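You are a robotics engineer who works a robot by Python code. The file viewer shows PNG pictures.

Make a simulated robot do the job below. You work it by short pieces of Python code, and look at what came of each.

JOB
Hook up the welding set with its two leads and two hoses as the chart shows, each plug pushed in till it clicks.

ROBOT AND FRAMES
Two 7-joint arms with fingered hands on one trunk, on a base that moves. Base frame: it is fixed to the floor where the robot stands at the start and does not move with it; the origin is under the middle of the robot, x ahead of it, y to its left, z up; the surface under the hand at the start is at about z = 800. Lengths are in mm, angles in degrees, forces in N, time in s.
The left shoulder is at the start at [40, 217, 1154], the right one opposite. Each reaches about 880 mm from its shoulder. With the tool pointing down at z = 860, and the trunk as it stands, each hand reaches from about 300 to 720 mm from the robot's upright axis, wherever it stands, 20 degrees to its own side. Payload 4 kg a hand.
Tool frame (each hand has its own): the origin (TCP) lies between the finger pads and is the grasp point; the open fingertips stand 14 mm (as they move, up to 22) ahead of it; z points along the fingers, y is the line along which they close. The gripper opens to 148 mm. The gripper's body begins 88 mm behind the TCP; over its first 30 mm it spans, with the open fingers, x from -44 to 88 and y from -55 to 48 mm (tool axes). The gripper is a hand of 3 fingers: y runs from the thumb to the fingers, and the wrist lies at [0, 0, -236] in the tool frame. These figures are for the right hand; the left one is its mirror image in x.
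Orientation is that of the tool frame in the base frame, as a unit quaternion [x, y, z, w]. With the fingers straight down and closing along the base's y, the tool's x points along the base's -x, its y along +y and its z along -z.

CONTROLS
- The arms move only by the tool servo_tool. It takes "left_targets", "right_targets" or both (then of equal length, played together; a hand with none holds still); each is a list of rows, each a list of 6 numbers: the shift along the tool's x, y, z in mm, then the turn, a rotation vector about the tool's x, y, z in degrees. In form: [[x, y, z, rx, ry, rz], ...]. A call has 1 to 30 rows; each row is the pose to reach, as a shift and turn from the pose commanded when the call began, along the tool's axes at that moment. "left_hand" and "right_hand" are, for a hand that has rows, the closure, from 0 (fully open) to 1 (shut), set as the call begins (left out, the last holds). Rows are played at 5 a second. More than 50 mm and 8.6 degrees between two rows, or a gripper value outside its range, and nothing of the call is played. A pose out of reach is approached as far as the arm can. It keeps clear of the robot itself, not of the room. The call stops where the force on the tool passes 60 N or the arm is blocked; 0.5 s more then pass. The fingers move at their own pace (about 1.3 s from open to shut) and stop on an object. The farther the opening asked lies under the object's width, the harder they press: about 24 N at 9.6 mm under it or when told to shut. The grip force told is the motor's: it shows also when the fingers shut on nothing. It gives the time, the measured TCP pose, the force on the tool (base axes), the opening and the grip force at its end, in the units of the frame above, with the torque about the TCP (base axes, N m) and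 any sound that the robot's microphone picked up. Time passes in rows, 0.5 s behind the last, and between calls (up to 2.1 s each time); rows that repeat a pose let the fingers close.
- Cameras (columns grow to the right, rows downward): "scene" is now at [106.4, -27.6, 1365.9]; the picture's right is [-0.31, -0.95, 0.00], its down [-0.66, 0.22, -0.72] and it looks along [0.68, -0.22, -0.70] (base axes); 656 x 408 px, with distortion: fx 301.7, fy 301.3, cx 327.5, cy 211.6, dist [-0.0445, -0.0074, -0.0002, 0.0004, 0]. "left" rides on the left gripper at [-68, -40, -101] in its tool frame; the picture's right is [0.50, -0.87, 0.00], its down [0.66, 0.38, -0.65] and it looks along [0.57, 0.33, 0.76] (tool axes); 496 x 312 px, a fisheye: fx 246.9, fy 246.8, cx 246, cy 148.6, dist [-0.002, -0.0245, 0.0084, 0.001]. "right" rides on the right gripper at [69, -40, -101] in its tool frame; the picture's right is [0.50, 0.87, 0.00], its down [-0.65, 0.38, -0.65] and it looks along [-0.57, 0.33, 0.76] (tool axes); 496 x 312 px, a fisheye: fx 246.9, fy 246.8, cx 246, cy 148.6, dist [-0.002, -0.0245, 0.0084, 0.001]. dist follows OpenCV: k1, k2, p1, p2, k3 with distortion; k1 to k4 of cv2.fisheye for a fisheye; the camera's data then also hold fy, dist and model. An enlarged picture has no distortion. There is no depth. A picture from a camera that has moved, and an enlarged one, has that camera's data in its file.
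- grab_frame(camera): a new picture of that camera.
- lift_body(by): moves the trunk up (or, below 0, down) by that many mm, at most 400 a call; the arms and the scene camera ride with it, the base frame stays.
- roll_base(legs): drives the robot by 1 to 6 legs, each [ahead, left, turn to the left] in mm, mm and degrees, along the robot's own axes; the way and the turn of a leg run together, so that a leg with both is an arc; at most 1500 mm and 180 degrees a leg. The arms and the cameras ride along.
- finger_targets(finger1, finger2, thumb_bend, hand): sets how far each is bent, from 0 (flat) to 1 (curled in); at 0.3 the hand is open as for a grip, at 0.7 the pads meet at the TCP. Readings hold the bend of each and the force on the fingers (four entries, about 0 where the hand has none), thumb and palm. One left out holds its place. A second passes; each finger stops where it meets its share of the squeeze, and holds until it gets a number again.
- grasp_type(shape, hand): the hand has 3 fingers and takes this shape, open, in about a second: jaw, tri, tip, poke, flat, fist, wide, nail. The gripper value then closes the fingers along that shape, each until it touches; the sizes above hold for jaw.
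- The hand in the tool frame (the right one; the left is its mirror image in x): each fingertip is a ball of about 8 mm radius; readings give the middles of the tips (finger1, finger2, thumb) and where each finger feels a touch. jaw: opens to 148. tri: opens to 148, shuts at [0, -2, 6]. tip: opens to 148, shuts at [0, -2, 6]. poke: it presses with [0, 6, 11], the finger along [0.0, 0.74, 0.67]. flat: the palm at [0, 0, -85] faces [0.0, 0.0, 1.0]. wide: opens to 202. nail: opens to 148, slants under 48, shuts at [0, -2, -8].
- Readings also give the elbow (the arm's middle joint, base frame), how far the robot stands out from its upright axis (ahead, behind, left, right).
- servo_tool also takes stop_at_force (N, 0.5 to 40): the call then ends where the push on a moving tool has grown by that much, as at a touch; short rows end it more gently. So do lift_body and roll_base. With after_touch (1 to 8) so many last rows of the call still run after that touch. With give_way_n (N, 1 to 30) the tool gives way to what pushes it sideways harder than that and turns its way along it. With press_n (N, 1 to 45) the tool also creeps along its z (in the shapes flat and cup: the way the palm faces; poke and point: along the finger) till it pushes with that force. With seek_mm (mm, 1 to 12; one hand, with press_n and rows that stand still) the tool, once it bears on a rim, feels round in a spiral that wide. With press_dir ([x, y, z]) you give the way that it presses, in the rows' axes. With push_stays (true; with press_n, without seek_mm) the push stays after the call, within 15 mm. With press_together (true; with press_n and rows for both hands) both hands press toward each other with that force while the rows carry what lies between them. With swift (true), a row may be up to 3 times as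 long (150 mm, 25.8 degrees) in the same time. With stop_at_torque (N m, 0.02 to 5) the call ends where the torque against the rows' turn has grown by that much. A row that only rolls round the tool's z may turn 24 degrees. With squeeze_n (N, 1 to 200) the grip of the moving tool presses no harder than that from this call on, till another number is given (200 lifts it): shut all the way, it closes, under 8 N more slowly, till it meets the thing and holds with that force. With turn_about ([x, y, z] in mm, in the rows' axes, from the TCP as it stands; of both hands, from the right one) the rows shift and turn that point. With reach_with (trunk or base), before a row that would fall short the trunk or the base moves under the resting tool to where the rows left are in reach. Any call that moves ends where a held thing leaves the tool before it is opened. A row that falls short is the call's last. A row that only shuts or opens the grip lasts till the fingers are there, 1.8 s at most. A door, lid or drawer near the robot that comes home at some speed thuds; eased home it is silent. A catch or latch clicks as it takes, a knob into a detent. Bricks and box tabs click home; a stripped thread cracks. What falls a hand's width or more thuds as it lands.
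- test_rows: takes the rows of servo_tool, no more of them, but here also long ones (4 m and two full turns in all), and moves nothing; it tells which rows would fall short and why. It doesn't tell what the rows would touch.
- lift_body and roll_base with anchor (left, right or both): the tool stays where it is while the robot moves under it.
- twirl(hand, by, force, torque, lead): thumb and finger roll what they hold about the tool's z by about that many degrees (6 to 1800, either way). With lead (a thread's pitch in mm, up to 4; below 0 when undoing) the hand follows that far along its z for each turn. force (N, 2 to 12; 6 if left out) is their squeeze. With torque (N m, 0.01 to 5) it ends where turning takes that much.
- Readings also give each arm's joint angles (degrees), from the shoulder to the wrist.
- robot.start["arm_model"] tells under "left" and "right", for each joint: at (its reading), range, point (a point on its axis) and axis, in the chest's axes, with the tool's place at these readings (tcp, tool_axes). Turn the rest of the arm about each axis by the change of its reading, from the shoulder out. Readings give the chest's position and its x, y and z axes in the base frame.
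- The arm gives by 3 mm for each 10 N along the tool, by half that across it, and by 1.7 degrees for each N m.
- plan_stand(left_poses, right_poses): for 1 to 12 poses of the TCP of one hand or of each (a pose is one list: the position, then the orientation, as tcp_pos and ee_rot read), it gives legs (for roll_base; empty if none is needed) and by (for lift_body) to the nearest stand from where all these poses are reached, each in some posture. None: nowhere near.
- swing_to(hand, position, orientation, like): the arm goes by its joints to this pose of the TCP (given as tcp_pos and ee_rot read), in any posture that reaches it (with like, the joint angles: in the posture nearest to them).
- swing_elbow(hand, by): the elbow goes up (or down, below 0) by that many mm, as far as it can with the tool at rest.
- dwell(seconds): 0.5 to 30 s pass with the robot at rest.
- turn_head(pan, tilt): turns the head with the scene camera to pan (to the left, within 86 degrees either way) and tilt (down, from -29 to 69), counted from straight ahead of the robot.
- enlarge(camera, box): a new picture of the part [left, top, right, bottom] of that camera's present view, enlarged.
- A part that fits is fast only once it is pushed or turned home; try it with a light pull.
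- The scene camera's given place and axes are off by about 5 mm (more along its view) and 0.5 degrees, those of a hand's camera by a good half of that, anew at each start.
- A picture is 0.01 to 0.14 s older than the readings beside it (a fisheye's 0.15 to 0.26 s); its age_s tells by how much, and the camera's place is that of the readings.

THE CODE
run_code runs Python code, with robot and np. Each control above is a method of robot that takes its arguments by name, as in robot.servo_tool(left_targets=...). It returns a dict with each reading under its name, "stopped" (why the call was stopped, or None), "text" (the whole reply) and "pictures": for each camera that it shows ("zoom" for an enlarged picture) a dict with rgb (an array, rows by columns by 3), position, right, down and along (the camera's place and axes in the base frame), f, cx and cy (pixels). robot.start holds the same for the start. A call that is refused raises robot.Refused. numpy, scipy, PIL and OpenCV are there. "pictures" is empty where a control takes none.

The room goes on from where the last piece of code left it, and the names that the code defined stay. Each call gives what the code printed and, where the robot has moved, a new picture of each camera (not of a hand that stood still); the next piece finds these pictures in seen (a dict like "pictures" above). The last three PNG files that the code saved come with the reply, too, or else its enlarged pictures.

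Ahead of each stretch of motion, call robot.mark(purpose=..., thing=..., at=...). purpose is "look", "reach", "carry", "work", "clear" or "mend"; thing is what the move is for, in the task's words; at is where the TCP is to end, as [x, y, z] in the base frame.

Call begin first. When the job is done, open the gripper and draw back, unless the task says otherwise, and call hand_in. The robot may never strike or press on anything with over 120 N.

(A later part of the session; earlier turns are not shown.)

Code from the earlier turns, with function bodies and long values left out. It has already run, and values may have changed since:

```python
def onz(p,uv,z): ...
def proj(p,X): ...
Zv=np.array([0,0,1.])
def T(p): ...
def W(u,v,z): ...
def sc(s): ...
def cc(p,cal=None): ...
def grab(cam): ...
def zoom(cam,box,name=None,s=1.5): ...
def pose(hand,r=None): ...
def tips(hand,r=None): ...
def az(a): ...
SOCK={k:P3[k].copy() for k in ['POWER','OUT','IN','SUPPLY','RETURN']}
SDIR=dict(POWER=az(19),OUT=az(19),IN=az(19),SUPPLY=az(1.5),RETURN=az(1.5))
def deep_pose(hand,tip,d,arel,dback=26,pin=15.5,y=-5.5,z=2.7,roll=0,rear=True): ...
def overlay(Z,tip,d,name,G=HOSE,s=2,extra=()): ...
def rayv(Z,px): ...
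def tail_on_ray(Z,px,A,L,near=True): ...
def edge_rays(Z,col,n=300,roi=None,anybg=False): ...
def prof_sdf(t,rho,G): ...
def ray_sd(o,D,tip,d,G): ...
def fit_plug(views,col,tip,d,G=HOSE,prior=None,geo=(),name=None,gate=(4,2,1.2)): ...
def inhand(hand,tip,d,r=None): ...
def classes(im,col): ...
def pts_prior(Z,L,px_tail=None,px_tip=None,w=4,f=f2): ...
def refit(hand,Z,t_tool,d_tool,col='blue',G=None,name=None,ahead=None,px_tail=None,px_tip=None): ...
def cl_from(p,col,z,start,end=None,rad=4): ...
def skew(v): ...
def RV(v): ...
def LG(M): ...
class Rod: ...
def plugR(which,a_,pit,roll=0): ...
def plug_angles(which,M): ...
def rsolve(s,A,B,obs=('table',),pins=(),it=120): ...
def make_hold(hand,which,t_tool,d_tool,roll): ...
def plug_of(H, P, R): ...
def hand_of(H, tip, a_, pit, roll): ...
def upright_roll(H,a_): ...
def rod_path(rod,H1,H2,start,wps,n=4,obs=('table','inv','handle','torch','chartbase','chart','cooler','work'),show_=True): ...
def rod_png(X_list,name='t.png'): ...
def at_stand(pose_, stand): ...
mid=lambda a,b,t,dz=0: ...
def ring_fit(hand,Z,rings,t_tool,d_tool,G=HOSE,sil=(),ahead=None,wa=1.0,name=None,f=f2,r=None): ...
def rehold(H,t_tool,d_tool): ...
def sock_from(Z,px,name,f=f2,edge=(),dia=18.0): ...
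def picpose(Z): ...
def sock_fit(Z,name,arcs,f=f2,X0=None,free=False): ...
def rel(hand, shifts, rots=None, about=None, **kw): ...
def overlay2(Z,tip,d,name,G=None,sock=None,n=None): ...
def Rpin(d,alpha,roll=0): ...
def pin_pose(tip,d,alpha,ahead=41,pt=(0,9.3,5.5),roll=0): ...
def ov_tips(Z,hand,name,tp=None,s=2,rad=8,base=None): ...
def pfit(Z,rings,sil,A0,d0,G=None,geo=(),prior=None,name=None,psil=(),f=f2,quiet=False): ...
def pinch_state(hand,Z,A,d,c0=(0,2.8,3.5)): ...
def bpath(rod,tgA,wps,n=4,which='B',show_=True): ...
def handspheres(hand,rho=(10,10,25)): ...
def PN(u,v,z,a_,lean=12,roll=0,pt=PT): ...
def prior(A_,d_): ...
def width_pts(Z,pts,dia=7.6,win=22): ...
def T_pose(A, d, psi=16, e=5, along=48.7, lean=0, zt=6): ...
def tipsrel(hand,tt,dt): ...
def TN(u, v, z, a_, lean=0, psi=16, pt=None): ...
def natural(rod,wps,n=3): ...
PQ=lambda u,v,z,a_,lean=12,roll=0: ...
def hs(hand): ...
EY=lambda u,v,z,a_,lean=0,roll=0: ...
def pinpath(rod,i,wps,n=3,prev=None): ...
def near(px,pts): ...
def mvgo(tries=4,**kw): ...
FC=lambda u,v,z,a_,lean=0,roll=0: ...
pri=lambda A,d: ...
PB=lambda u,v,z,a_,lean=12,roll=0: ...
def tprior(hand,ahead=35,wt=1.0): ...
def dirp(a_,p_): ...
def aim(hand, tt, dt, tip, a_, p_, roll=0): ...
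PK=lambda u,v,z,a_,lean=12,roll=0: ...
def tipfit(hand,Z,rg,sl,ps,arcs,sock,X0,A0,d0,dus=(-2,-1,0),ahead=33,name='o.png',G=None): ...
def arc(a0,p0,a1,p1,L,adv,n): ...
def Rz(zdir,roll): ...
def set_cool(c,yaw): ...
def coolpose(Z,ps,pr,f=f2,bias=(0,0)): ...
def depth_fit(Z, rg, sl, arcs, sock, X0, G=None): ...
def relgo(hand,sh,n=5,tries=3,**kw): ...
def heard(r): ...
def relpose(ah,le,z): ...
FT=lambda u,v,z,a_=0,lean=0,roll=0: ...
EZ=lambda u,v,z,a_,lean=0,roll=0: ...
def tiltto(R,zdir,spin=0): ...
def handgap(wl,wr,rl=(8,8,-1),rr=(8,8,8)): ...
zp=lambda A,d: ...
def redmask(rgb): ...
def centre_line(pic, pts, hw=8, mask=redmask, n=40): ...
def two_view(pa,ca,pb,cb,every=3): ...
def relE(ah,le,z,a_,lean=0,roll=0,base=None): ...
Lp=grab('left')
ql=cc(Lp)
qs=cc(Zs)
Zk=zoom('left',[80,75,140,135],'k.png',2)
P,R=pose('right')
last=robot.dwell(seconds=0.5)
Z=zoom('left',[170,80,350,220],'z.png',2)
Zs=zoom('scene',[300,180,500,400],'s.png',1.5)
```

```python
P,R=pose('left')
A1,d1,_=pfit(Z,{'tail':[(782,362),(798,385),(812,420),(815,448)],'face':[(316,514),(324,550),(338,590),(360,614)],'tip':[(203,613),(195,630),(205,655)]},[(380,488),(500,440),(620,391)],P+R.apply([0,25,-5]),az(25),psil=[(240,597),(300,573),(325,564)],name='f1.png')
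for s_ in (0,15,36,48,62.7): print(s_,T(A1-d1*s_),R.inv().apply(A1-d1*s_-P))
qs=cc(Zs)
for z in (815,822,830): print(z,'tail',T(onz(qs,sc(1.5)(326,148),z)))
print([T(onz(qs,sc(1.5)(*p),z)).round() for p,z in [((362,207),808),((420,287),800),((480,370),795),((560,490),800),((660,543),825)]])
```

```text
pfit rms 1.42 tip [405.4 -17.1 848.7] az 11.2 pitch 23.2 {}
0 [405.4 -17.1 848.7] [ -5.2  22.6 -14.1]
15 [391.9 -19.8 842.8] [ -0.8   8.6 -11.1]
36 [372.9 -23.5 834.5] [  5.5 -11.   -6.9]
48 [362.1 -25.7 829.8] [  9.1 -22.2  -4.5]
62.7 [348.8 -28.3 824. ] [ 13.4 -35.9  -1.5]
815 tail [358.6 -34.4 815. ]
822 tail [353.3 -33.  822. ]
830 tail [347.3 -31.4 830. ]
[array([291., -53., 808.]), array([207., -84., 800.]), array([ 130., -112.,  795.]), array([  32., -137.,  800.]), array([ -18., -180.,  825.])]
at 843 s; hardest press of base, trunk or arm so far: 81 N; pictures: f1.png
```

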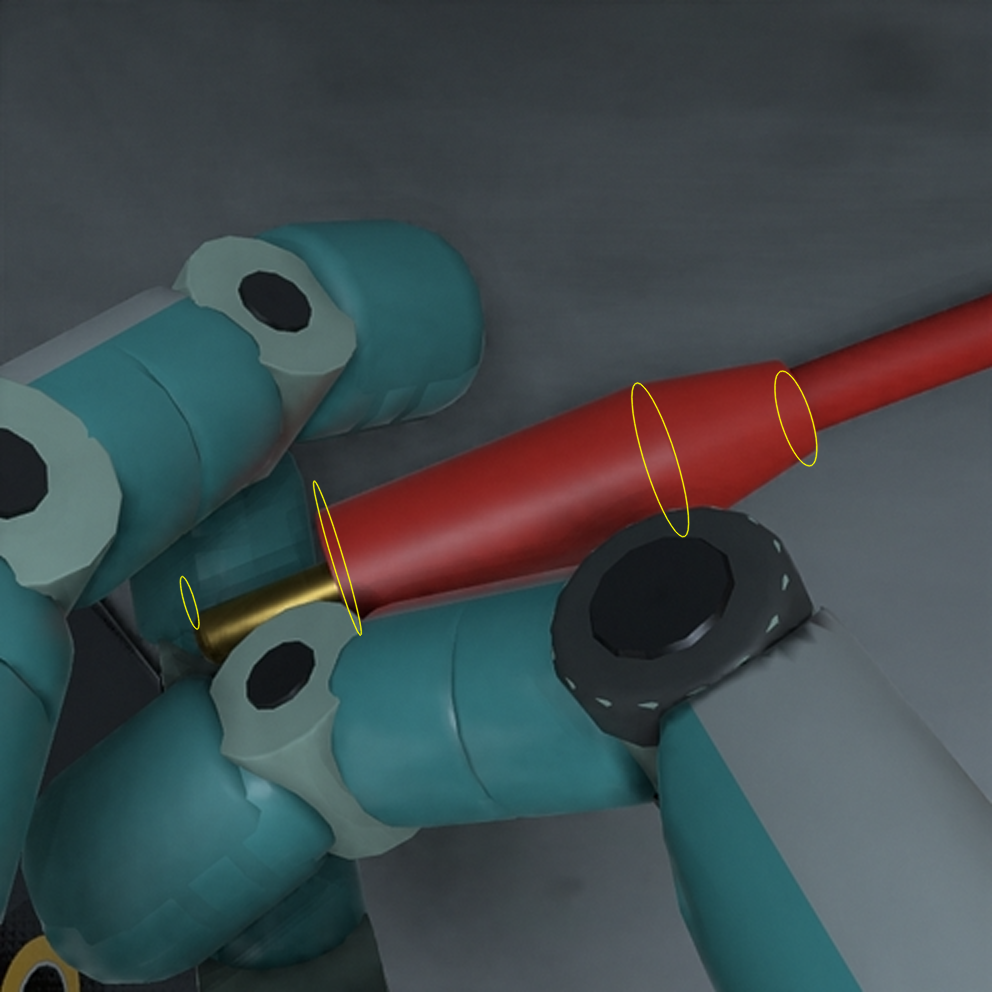

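```python
A1,d1,_=pfit(Z,{'tail':[(782,362),(798,385),(812,420),(815,448)],'face':[(316,514),(324,550),(338,590),(360,614)],'tip':[(203,613),(195,630),(205,655)]},[(380,488),(500,440),(620,391)],W(406,-10,845),dirp(22,20),psil=[(240,597),(300,573),(325,564)],name='f1.png')
for s_ in (0,15,36,48,62.7): print(s_,T(A1-d1*s_),R.inv().apply(A1-d1*s_-P))
```

```text
pfit rms 0.27 tip [403.5 -14.6 851.4] az 15.0 pitch 26.4 {}
0 [403.5 -14.6 851.4] [ -2.1  22.8 -16.9]
15 [390.5 -18.1 844.7] [  1.4   8.7 -13.1]
36 [372.4 -22.9 835.4] [  6.3 -11.   -7.8]
48 [362.  -25.7 830.1] [  9.1 -22.3  -4.8]
62.7 [349.3 -29.1 823.6] [ 12.5 -36.1  -1.1]
at 843 s; hardest press of base, trunk or arm so far: 81 N; pictures: f1.png
```

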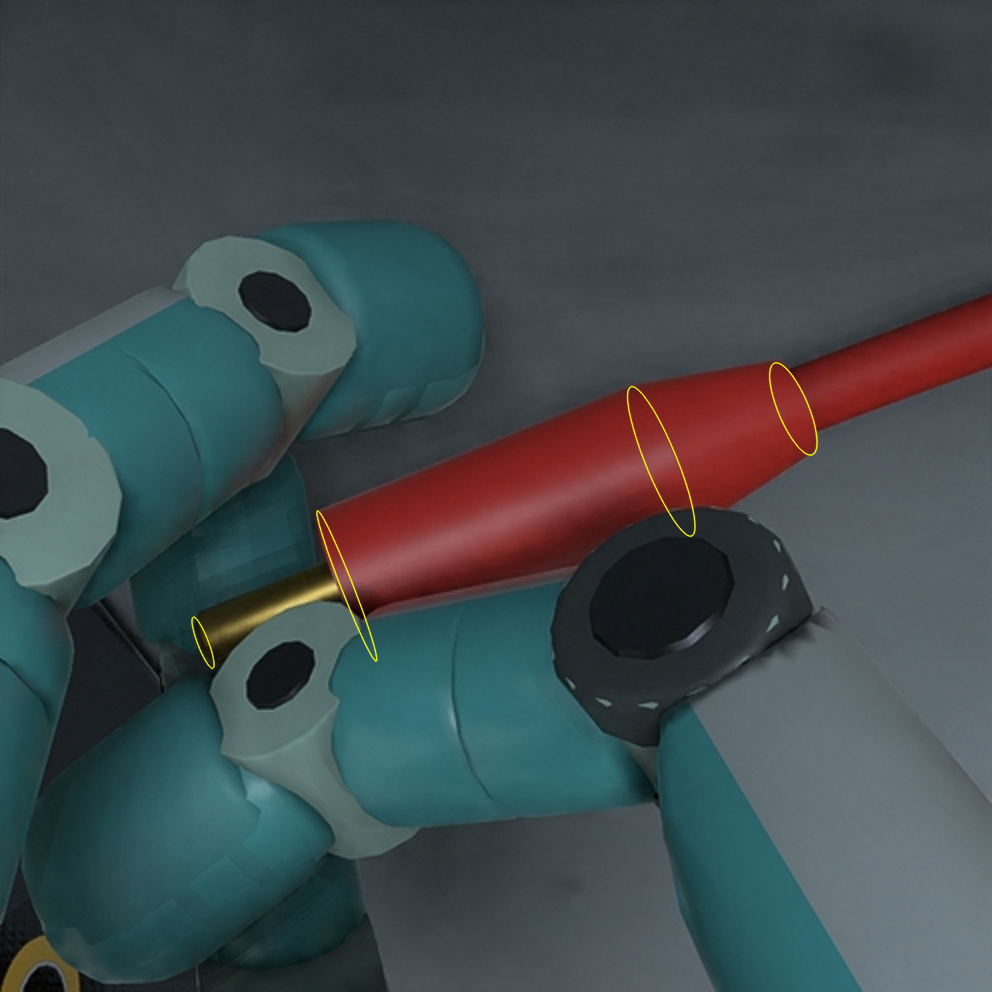

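```python
robot.mark(purpose='reach',thing='red hose plug',at=[float(x) for x in PB(378,-22,811,12,14)[0]])
last=robot.finger_targets(finger1=0.61,finger2=0.61,thumb_bend=0.9,hand='left'); hs('left')
r=mvgo(left=[PB(378,-22,838,14,14)],step=10,hold=2); hs('left')
Z=zoom('left',[160,60,340,210],'z.png',2)
```

```text
left bend [0.61, 0.61, 0.91] ff [0.1, 0.1, 0.0, 0.0, 0.0] tips [[-21.2, 11.6, 6.0], [21.7, 12.2, 5.8], [-0.1, 22.4, -24.1]] touch None force [ 0.7  0.7 -0.2] tq [-37.6  19.6  40. ]
left at [367.8 -26.8 841.1] err [-1.7 -2.7 -0.9] deg 0.2 elbow [ 240.3  224.8 1142.2] q [76.4, 10.4, -97.4, 71.3, 93.9, -93.8, 127.4]
t 846.5 stopped: None | base [-211.  116.] -19.2 | L [367.8 -26.8 841.1] F [ 0.6 -0.  -0.9] | R [  77.4 -189.   850.6] F [ 1.2  0.1 -0.1]
   left bend [0.61, 0.61, 0.92] ff [0.0, 0.0, 0.0, 0.1, 0.0] tips [[-21.2, 11.6, 6.0], [21.7, 12.2, 5.8], [0.7, 21.2, -21.3]] touch None force [ 0.6 -0.  -0.9] tq [-22.1   3.5  10. ]
at 846 s; hardest press of base, trunk or arm so far: 81 N; pictures: scene, left, z.png
```

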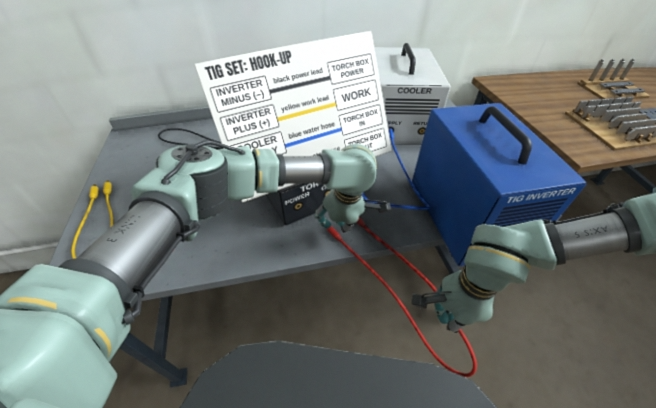

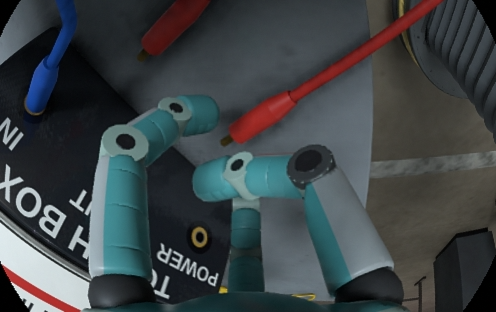

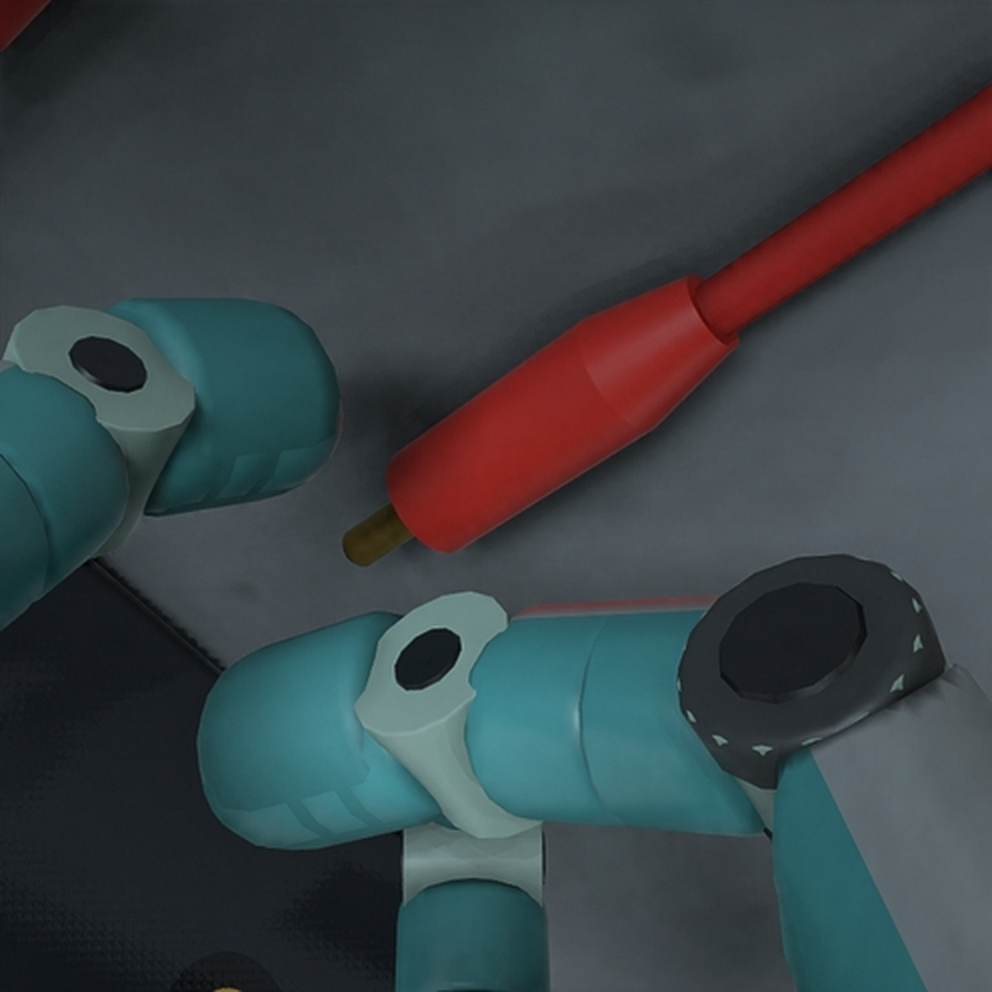

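```python
rg={'tail':[(694,275),(688,288),(697,315),(718,338),(736,344)],'face':[(393,459),(387,485),(400,520),(425,545),(450,552)],'tip':[(347,533),(343,548),(358,567)]}
sl=[(430,429),(500,378),(570,327),(500,524),(570,480),(630,443)]; ps=[(360,522),(380,507),(385,556),(405,543)]
A1,d1,_=pfit(Z,rg,sl,W(385,0,812),az(25),psil=ps,name='f1.png')
for s_ in (0,15,36,48,62.7): print(s_,T(A1-d1*s_))
Zs=zoom('scene',[300,195,380,265],'s.png',1.5)
```

```text
pfit rms 0.18 tip [402.7   1.7 813.6] az 26.8 pitch 6.7 {}
0 [402.7   1.7 813.6]
15 [389.4  -5.1 811.9]
36 [370.8 -14.5 809.4]
48 [360.2 -19.9 808. ]
62.7 [347.2 -26.4 806.3]
at 846 s; hardest press of base, trunk or arm so far: 81 N; pictures: f1.png, s.png
```

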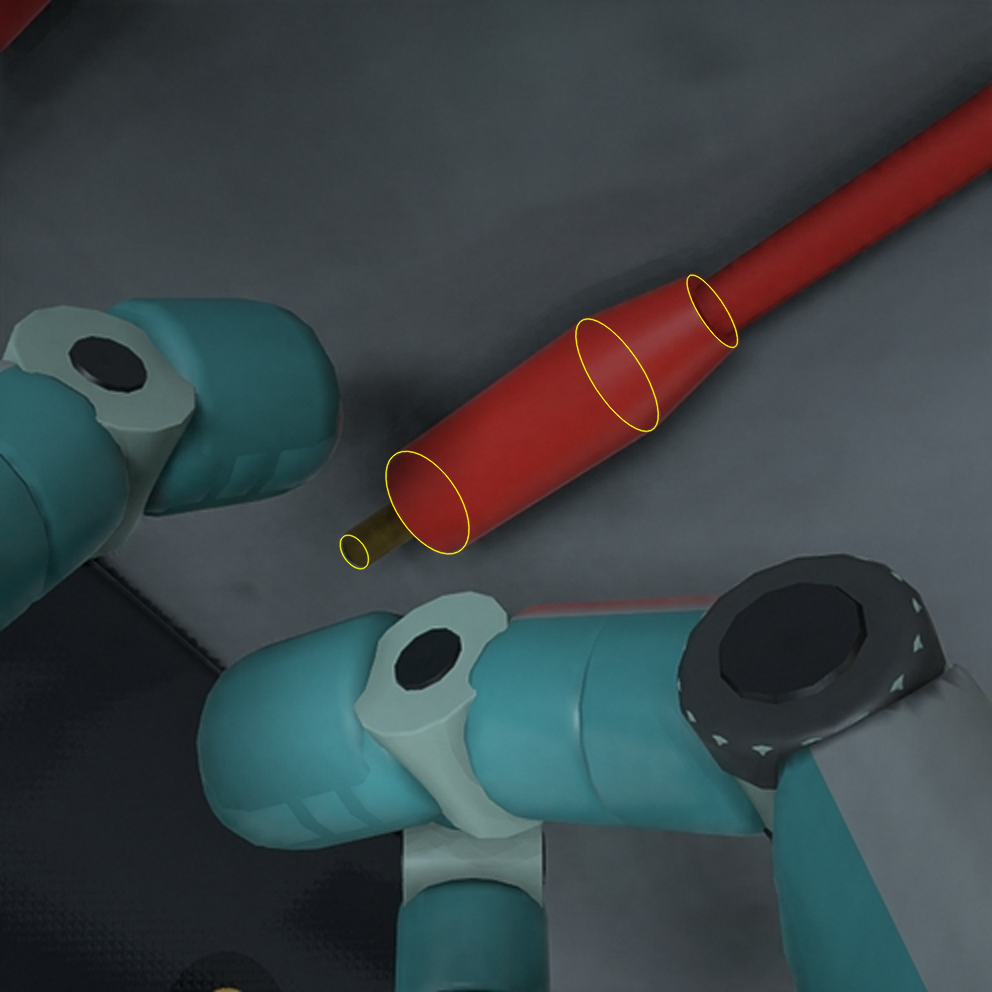

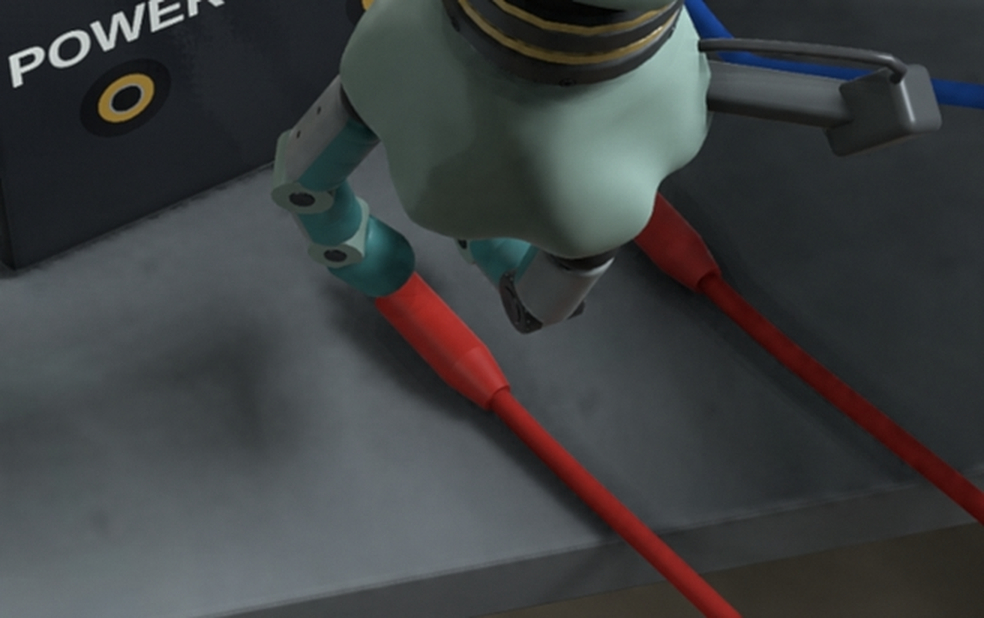

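```python
Zt=zoom('left',[160,70,320,200]); qt=cc(Zt); P0,R0=pose('left',picpose(Zt))
for ah in (34,40):
  for ar in (10,15):
    row=[]
    for yw in (0,6,12,18):
        dt=np.array([np.sin(np.radians(yw)),np.cos(np.radians(yw))*np.cos(np.radians(ar)),np.cos(np.radians(yw))*np.sin(np.radians(ar))])
        row.append([(np.array(proj(qt,P0+R0.apply(np.array([0,2.5,3.5])+dt*(ah+e)))).ravel()[:2]*2).round().astype(int).tolist() for e in (0,7)])
    print(ah,ar,row)
A1,d1,_=pfit(Z,rg,sl,A1,d1,psil=ps,prior=lambda A,d:[((A-d*48)[2]-809.6)*2])
for s_ in (0,36,48): print(s_,T(A1-d1*s_))
```

```text
34 10 [[[239, 611], [190, 628]], [[261, 633], [217, 653]], [[285, 652], [246, 676]], [[311, 670], [276, 696]]]
34 15 [[[248, 591], [202, 604]], [[270, 612], [228, 629]], [[294, 632], [256, 652]], [[319, 651], [286, 673]]]
40 10 [[[197, 626], [150, 642]], [[223, 650], [181, 669]], [[251, 672], [214, 694]], [[281, 693], [249, 718]]]
40 15 [[[209, 602], [164, 614]], [[234, 626], [194, 642]], [[262, 649], [226, 668]], [[291, 670], [260, 691]]]
pfit rms 0.20 tip [402.1   1.  814.3] az 27.4 pitch 5.6 {}
0 [402.1   1.  814.3]
36 [370.3 -15.5 810.8]
48 [359.7 -21.  809.6]
at 846 s; hardest press of base, trunk or arm so far: 81 N; pictures: 1382_zoom.png
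```

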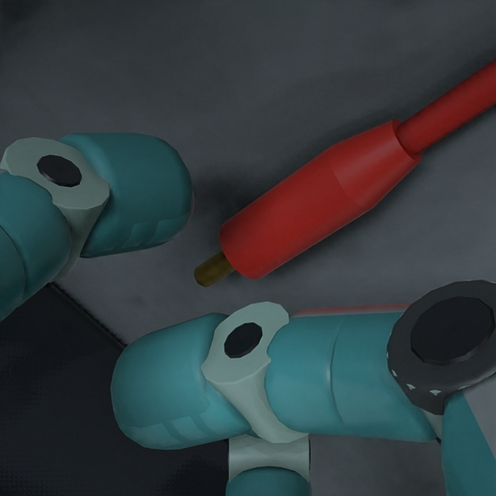

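```python
g=PB(369.4,-16.0,811.2,21.5,20)
r=mvgo(left=[(g[0]+Zv*18,g[1])],step=12,hold=1)
tp=tips('left'); mid_=(tp[0]+tp[1])/2; want=g[0]+g[1].apply([0.25,11.9,5.9]); print(T(mid_),T(want))
e=want-mid_
r=rel('left',[e*np.array([1,1,0])+Zv*e[2]*t for t in (0.3,0.6,0.85,1,1)],stop_at_force=4); print([T(t) for t in tips('left')])
last=robot.finger_targets(finger1=0.77,finger2=0.77,hand='left'); hs('left'); print([T(t) for t in tips('left')])
Z=zoom('left',[160,70,320,200],'z.png',2)
```

```text
left at [360.8 -17.5 833.3] err [-0.2  1.8  1. ] deg 0.5 elbow [ 238.8  218.1 1143.2] q [76.5, 9.3, -101.4, 74.8, 90.5, -96.8, 142.9]
t 847.7 stopped: None | base [-211.  116.] -19.2 | L [360.8 -17.5 833.3] F [-0.1  0.3 -0.4] | R [  77.4 -189.   850.6] F [ 0.1 -0.2  0.1]
[373.3 -12.8 831.9] [373.1 -14.3 812.8]
moved [  0.1  -1.2 -19.9] | None | heard None | F [ 0.5  0.2 -0.1]
   left bend [0.61, 0.61, 0.92] ff [0.0, 0.1, 0.0, 0.1, 0.0] tips [[-22.2, 12.0, 5.8], [21.7, 12.2, 5.8], [0.7, 21.2, -21.3]] touch None force [ 0.5  0.2 -0.1] tq [19.1  6.  10. ]
[array([381.4, -34.5, 812.1]), array([365.3,   6.4, 812. ]), array([372.4, -13.3, 840.6])]
   left bend [0.69, 0.68, 0.92] ff [9.9, 10.2, 0.1, 0.0, 0.1] tips [[-13.0, 2.9, 3.3], [13.4, 3.9, 2.4], [0.7, 21.2, -21.3]] touch [[-7.4, 3.3, 4.4], [8.0, 4.4, 4.8], None] force [ 0.3 -0.   0.9] tq [ -6.5 -12.5   0. ]
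[array([369.4, -29.2, 811.3]), array([360.2,  -4.5, 812.4]), array([372.6, -13.2, 840.6])]
at 851 s; hardest press of base, trunk or arm so far: 81 N; pictures: scene, left, z.png
```

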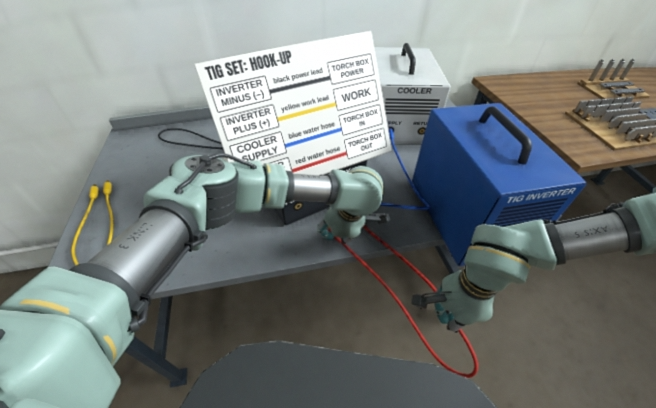

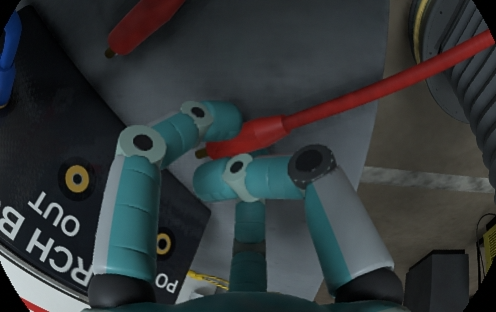

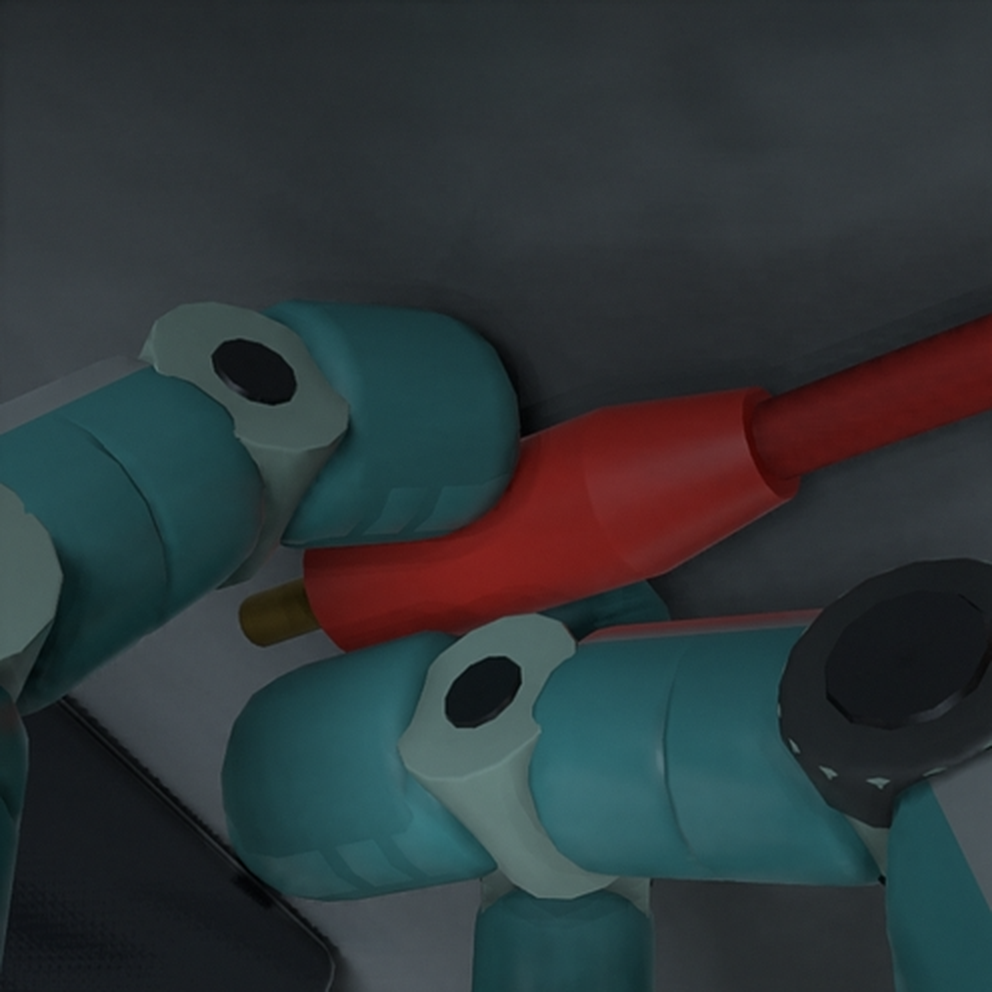

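```python
A1,d1,_=pfit(Z,{'tail':[(752,388),(743,410),(750,450),(770,487),(790,499)],'face':[(305,552),(304,580),(315,620),(340,649)],'tip':[(243,602),(239,620),(252,643)]},[(535,435),(570,420),(560,606),(620,587)],A1-d1*5,d1,psil=[(270,590),(295,581),(285,640),(310,631)],prior=tprior('left',36))
tt,dt,s_,pvt=pinch_state('left',Z,A1,d1,c0=(0.3,3.8,4.6))
n19=SDIR['OUT']; X0=W(465.3,-16.6,860.8)
robot.mark(purpose='carry',thing='red hose plug',at=[float(x) for x in aim('left',tt,dt,X0-n19*7,21,2)[0]])
Pr,Rr=pose('right')
wl=[aim('left',tt,dt,A1+W(8,-3,22),26,5),aim('left',tt,dt,X0-n19*18+Zv*0.5,22,3)]
wr=[(Pr+W(8,3,32),Rr),(Pr+W(36,16,80),Rr)]
r=mvgo(left=wl,right=wr,step=10,blend=12,hold=1); hs('left')
Z=zoom('left',[160,95,300,205],'z.png',2)
```

```text
pfit rms 0.14 tip [395.4  -1.4 815.7] az 26.1 pitch 4.8 {}
  in hand: tip [ 2.7 36.1 10.5] a_rel 14.6 yaw 4.1 ahead 32.8 pivot [0.4 4.4 2.2]
left at [410.7 -38.2 859.5] err [-2.7 -1.6 -0.8] deg 0.4 elbow [ 233.3  195.4 1151.2] q [77.6, 5.7, -96.0, 59.3, 92.7, -94.0, 123.9]
right at [ 114.1 -172.9  931.5] err [0.7 0.1 1. ] deg 0.0 elbow [ -23.7 -383.9 1294. ] q [104.5, 35.6, -122.7, 123.2, -114.4, 74.7, -102.0]
t 853.6 stopped: None | base [-211.  116.] -19.2 | L [410.7 -38.2 859.5] F [0.9 1.1 0. ] | R [ 114.1 -172.9  931.5] F [-0.  -0.2 -0.3]
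   left bend [0.69, 0.68, 0.92] ff [9.8, 10.1, 0.0, 0.1, 0.0] tips [[-13.0, 2.9, 3.3], [13.4, 3.9, 2.4], [0.7, 21.2, -21.3]] touch [[-7.4, 2.9, 3.6], [8.1, 3.5, 3.9], None] force [0.9 1.1 0. ] tq [ 25.1 -13.1   0. ]
at 854 s; hardest press of base, trunk or arm so far: 81 N; pictures: scene, right, left, z.png
```

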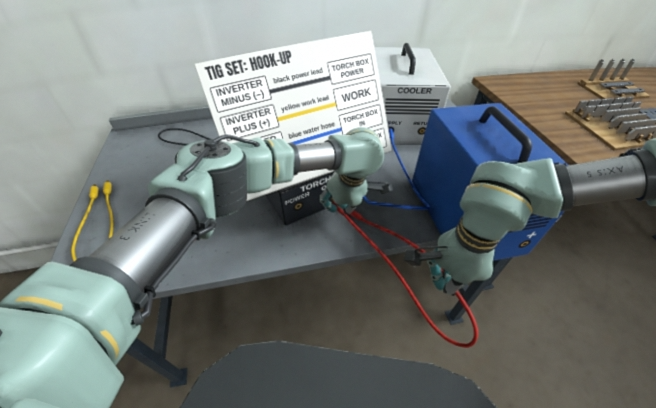

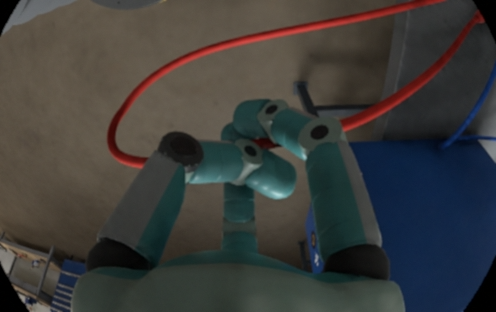

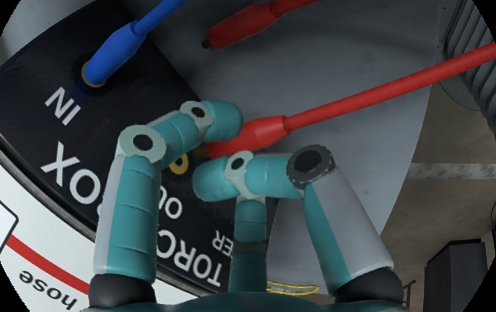

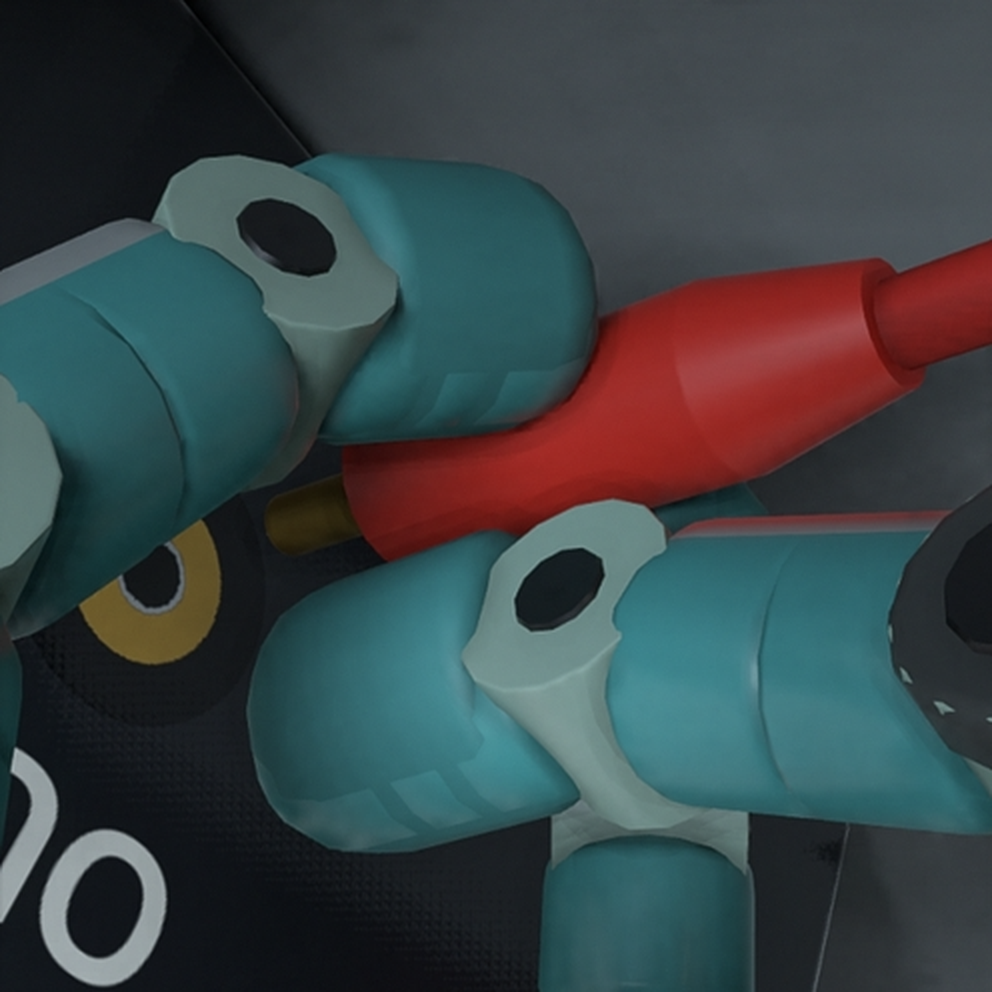

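```python
rg={'tail':[(872,259),(862,285),(869,330),(892,372),(915,388)],'face':[(343,450),(343,480),(356,520),(385,560)],'tip':[(270,507),(265,527),(280,553)]}
sl=[(615,313),(660,294),(670,502),(730,484)]; ps=[(300,490),(330,479),(320,547),(350,538)]
arcs={18:[(205,521),(221,580),(205,637),(150,664),(105,645),(80,606)],8.4:[(178,549),(186,580),(176,606),(152,614),(128,600),(119,577)]}
A1,d1,st=tipfit('left',Z,rg,sl,ps,arcs,'OUT',X0,X0-n19*20,dirp(22,3),dus=(-2,0,2))
```

```text
pfit rms 0.18 tip [448.7 -23.5 860.1] az 21.0 pitch 3.3 {}
  in hand: tip [ 2.3 36.1 10.5] a_rel 14.3 yaw 3.3 ahead 33.7 pivot [0.4 3.6 2.2]
  touch mid [0.3 3.2 3.8]
socket [467.1 -15.9 860.6] rms 0.15
   free: tip-socket (in,left,up) [-19.8  -1.1  -0.5]
socket [464.2 -19.2 862.9] rms 0.21
   tip-socket (in,left,up) [-16.    1.1  -2.8]
socket [465.7 -17.5 861.7] rms 0.17
   tip-socket (in,left,up) [-18.   -0.1  -1.6]
socket [467.1 -15.8 860.5] rms 0.15
   tip-socket (in,left,up) [-19.9  -1.2  -0.4]
at 854 s; hardest press of base, trunk or arm so far: 81 N; pictures: o.png
```

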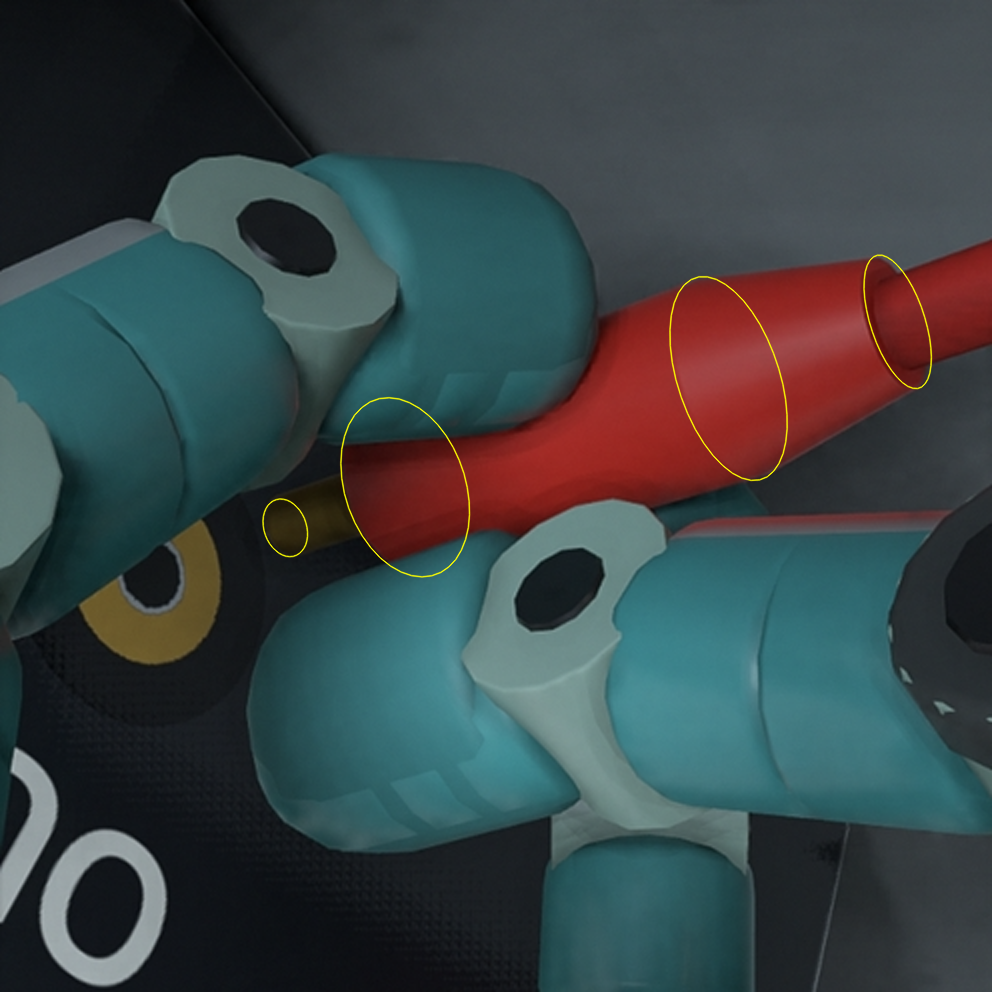

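```python
lf19=np.cross(Zv,n19)
robot.mark(purpose='work',thing='red hose plug',at=[float(x) for x in pose('left')[0]+n19*28])
r=relgo('left',n19*12+Zv*1.7,n=4)
Z=zoom('left',[160,95,300,205],'z.png',2)
```

```text
moved [12.9  3.2  0.9] | None | heard None | F [ 1.3 -0.3  0.4]
   left bend [0.69, 0.68, 0.92] ff [9.9, 10.1, 0.0, 0.1, 0.0] tips [[-13.0, 2.9, 3.3], [13.4, 3.9, 2.4], [0.7, 21.2, -21.3]] touch [[-7.6, 2.0, 3.9], [8.2, 4.5, 4.2], None] force [ 1.3 -0.3  0.4] tq [ 15.  -47.7 -20. ]
at 855 s; hardest press of base, trunk or arm so far: 81 N; pictures: scene, left, z.png
```

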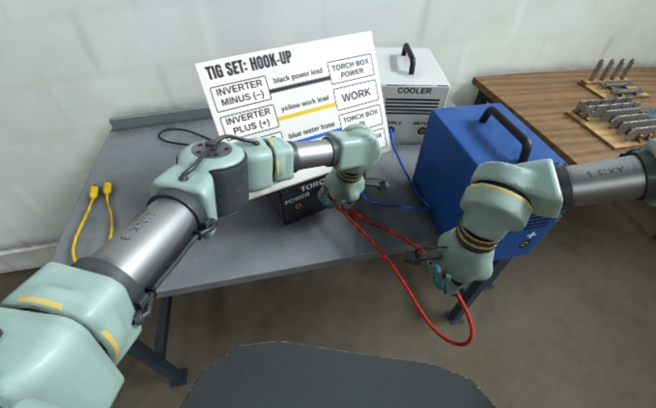

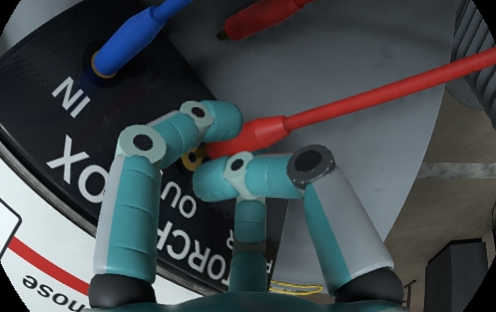

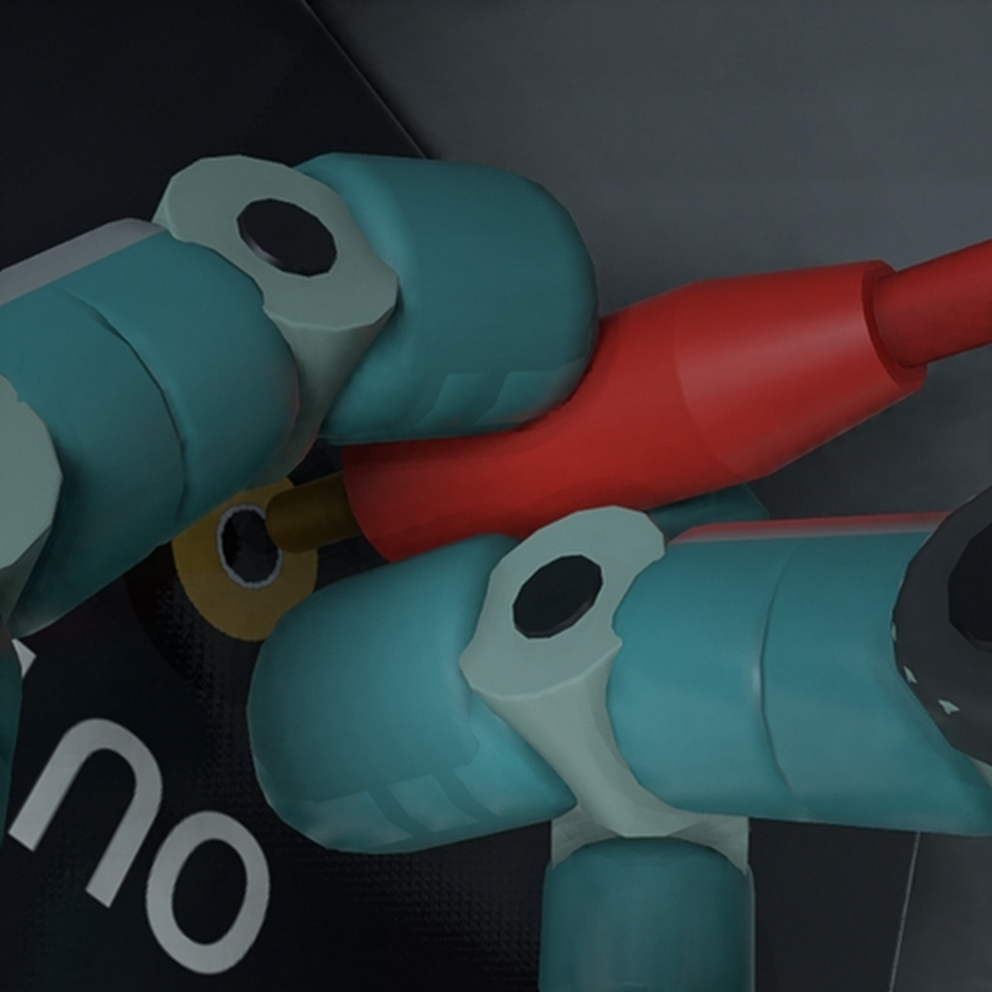

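```python
rg={'tail':[(873,261),(863,287),(870,332),(893,374),(916,390)],'face':[(344,449),(344,479),(357,519),(386,560)],'tip':[(271,505),(266,525),(281,551)]}
sl=[(615,314),(660,295),(670,503),(730,485)]; ps=[(300,488),(330,477),(320,545),(350,537)]
arcs={18:[(172,542),(181,585),(210,622),(250,640),(317,560),(285,479)],8.4:[(240,505),(221,520),(218,545),(230,575),(255,589),(277,578),(283,556)]}
A1,d1,st=tipfit('left',Z,rg,sl,ps,arcs,'OUT',X0,X0-n19*6,dirp(21,3),dus=(-2,0,2))
```

```text
pfit rms 0.20 tip [459.2 -21.  861.6] az 21.0 pitch 2.7 {}
  in hand: tip [ 2.1 35.9 10.5] a_rel 14.9 yaw 3.3 ahead 33.2 pivot [0.2 3.8 2. ]
  touch mid [0.3 3.2 4. ]
socket [466.9 -14.9 859.6] rms 0.20
   free: tip-socket (in,left,up) [-9.3 -3.2  2. ]
socket [464.  -18.4 862.3] rms 0.29
   tip-socket (in,left,up) [-5.3 -0.9 -0.7]
socket [465.4 -16.7 861. ] rms 0.23
   tip-socket (in,left,up) [-7.3 -2.   0.6]
socket [466.9 -15.  859.7] rms 0.20
   tip-socket (in,left,up) [-9.2 -3.2  1.9]
at 855 s; hardest press of base, trunk or arm so far: 81 N; pictures: o.png
```

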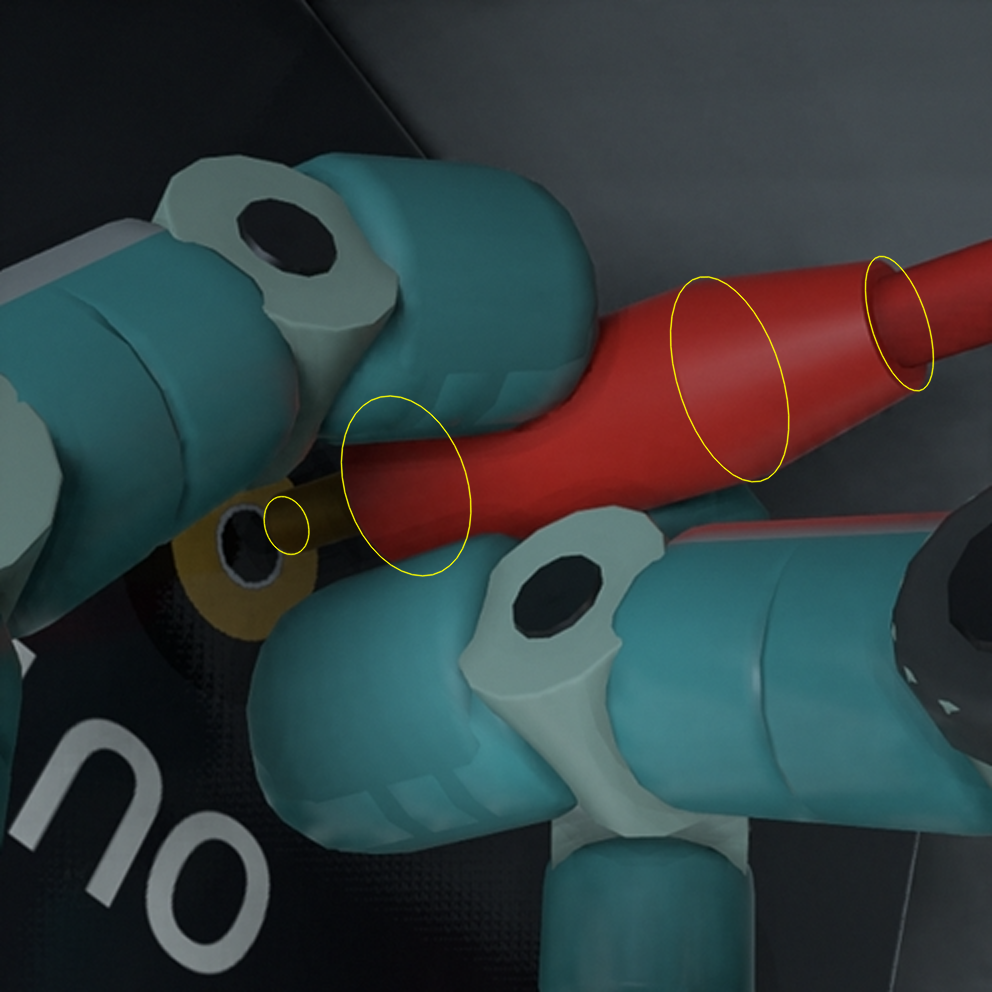

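```python
c=lf19*1.7-Zv*0.3
r=rel('left',[c+n19*t for t in (1.5,3,5,7,9,11,13,14,14)],stop_at_force=3.5)
Z=zoom('left',[160,95,300,205],'z.png',2)
```

```text
moved [ 9.1  5.3 -0.2] | stopped in row 9 (left hand): the force on the tool changed by as much as was asked; the commanded pose now lies on the row's line, as far along as the tool got | heard None | F [-0.3  0.2  0.2]
   left bend [0.69, 0.69, 0.92] ff [10.4, 10.4, 0.0, 0.0, 0.0] tips [[-13.4, 2.4, 2.6], [13.1, 3.4, 2.4], [0.7, 21.2, -21.3]] touch [[-8.1, 1.1, 3.1], [7.9, 3.2, 3.3], None] force [-0.3  0.2  0.2] tq [ 15.6 -16.1 -10. ]
at 857 s; hardest press of base, trunk or arm so far: 81 N; pictures: scene, left, z.png
```

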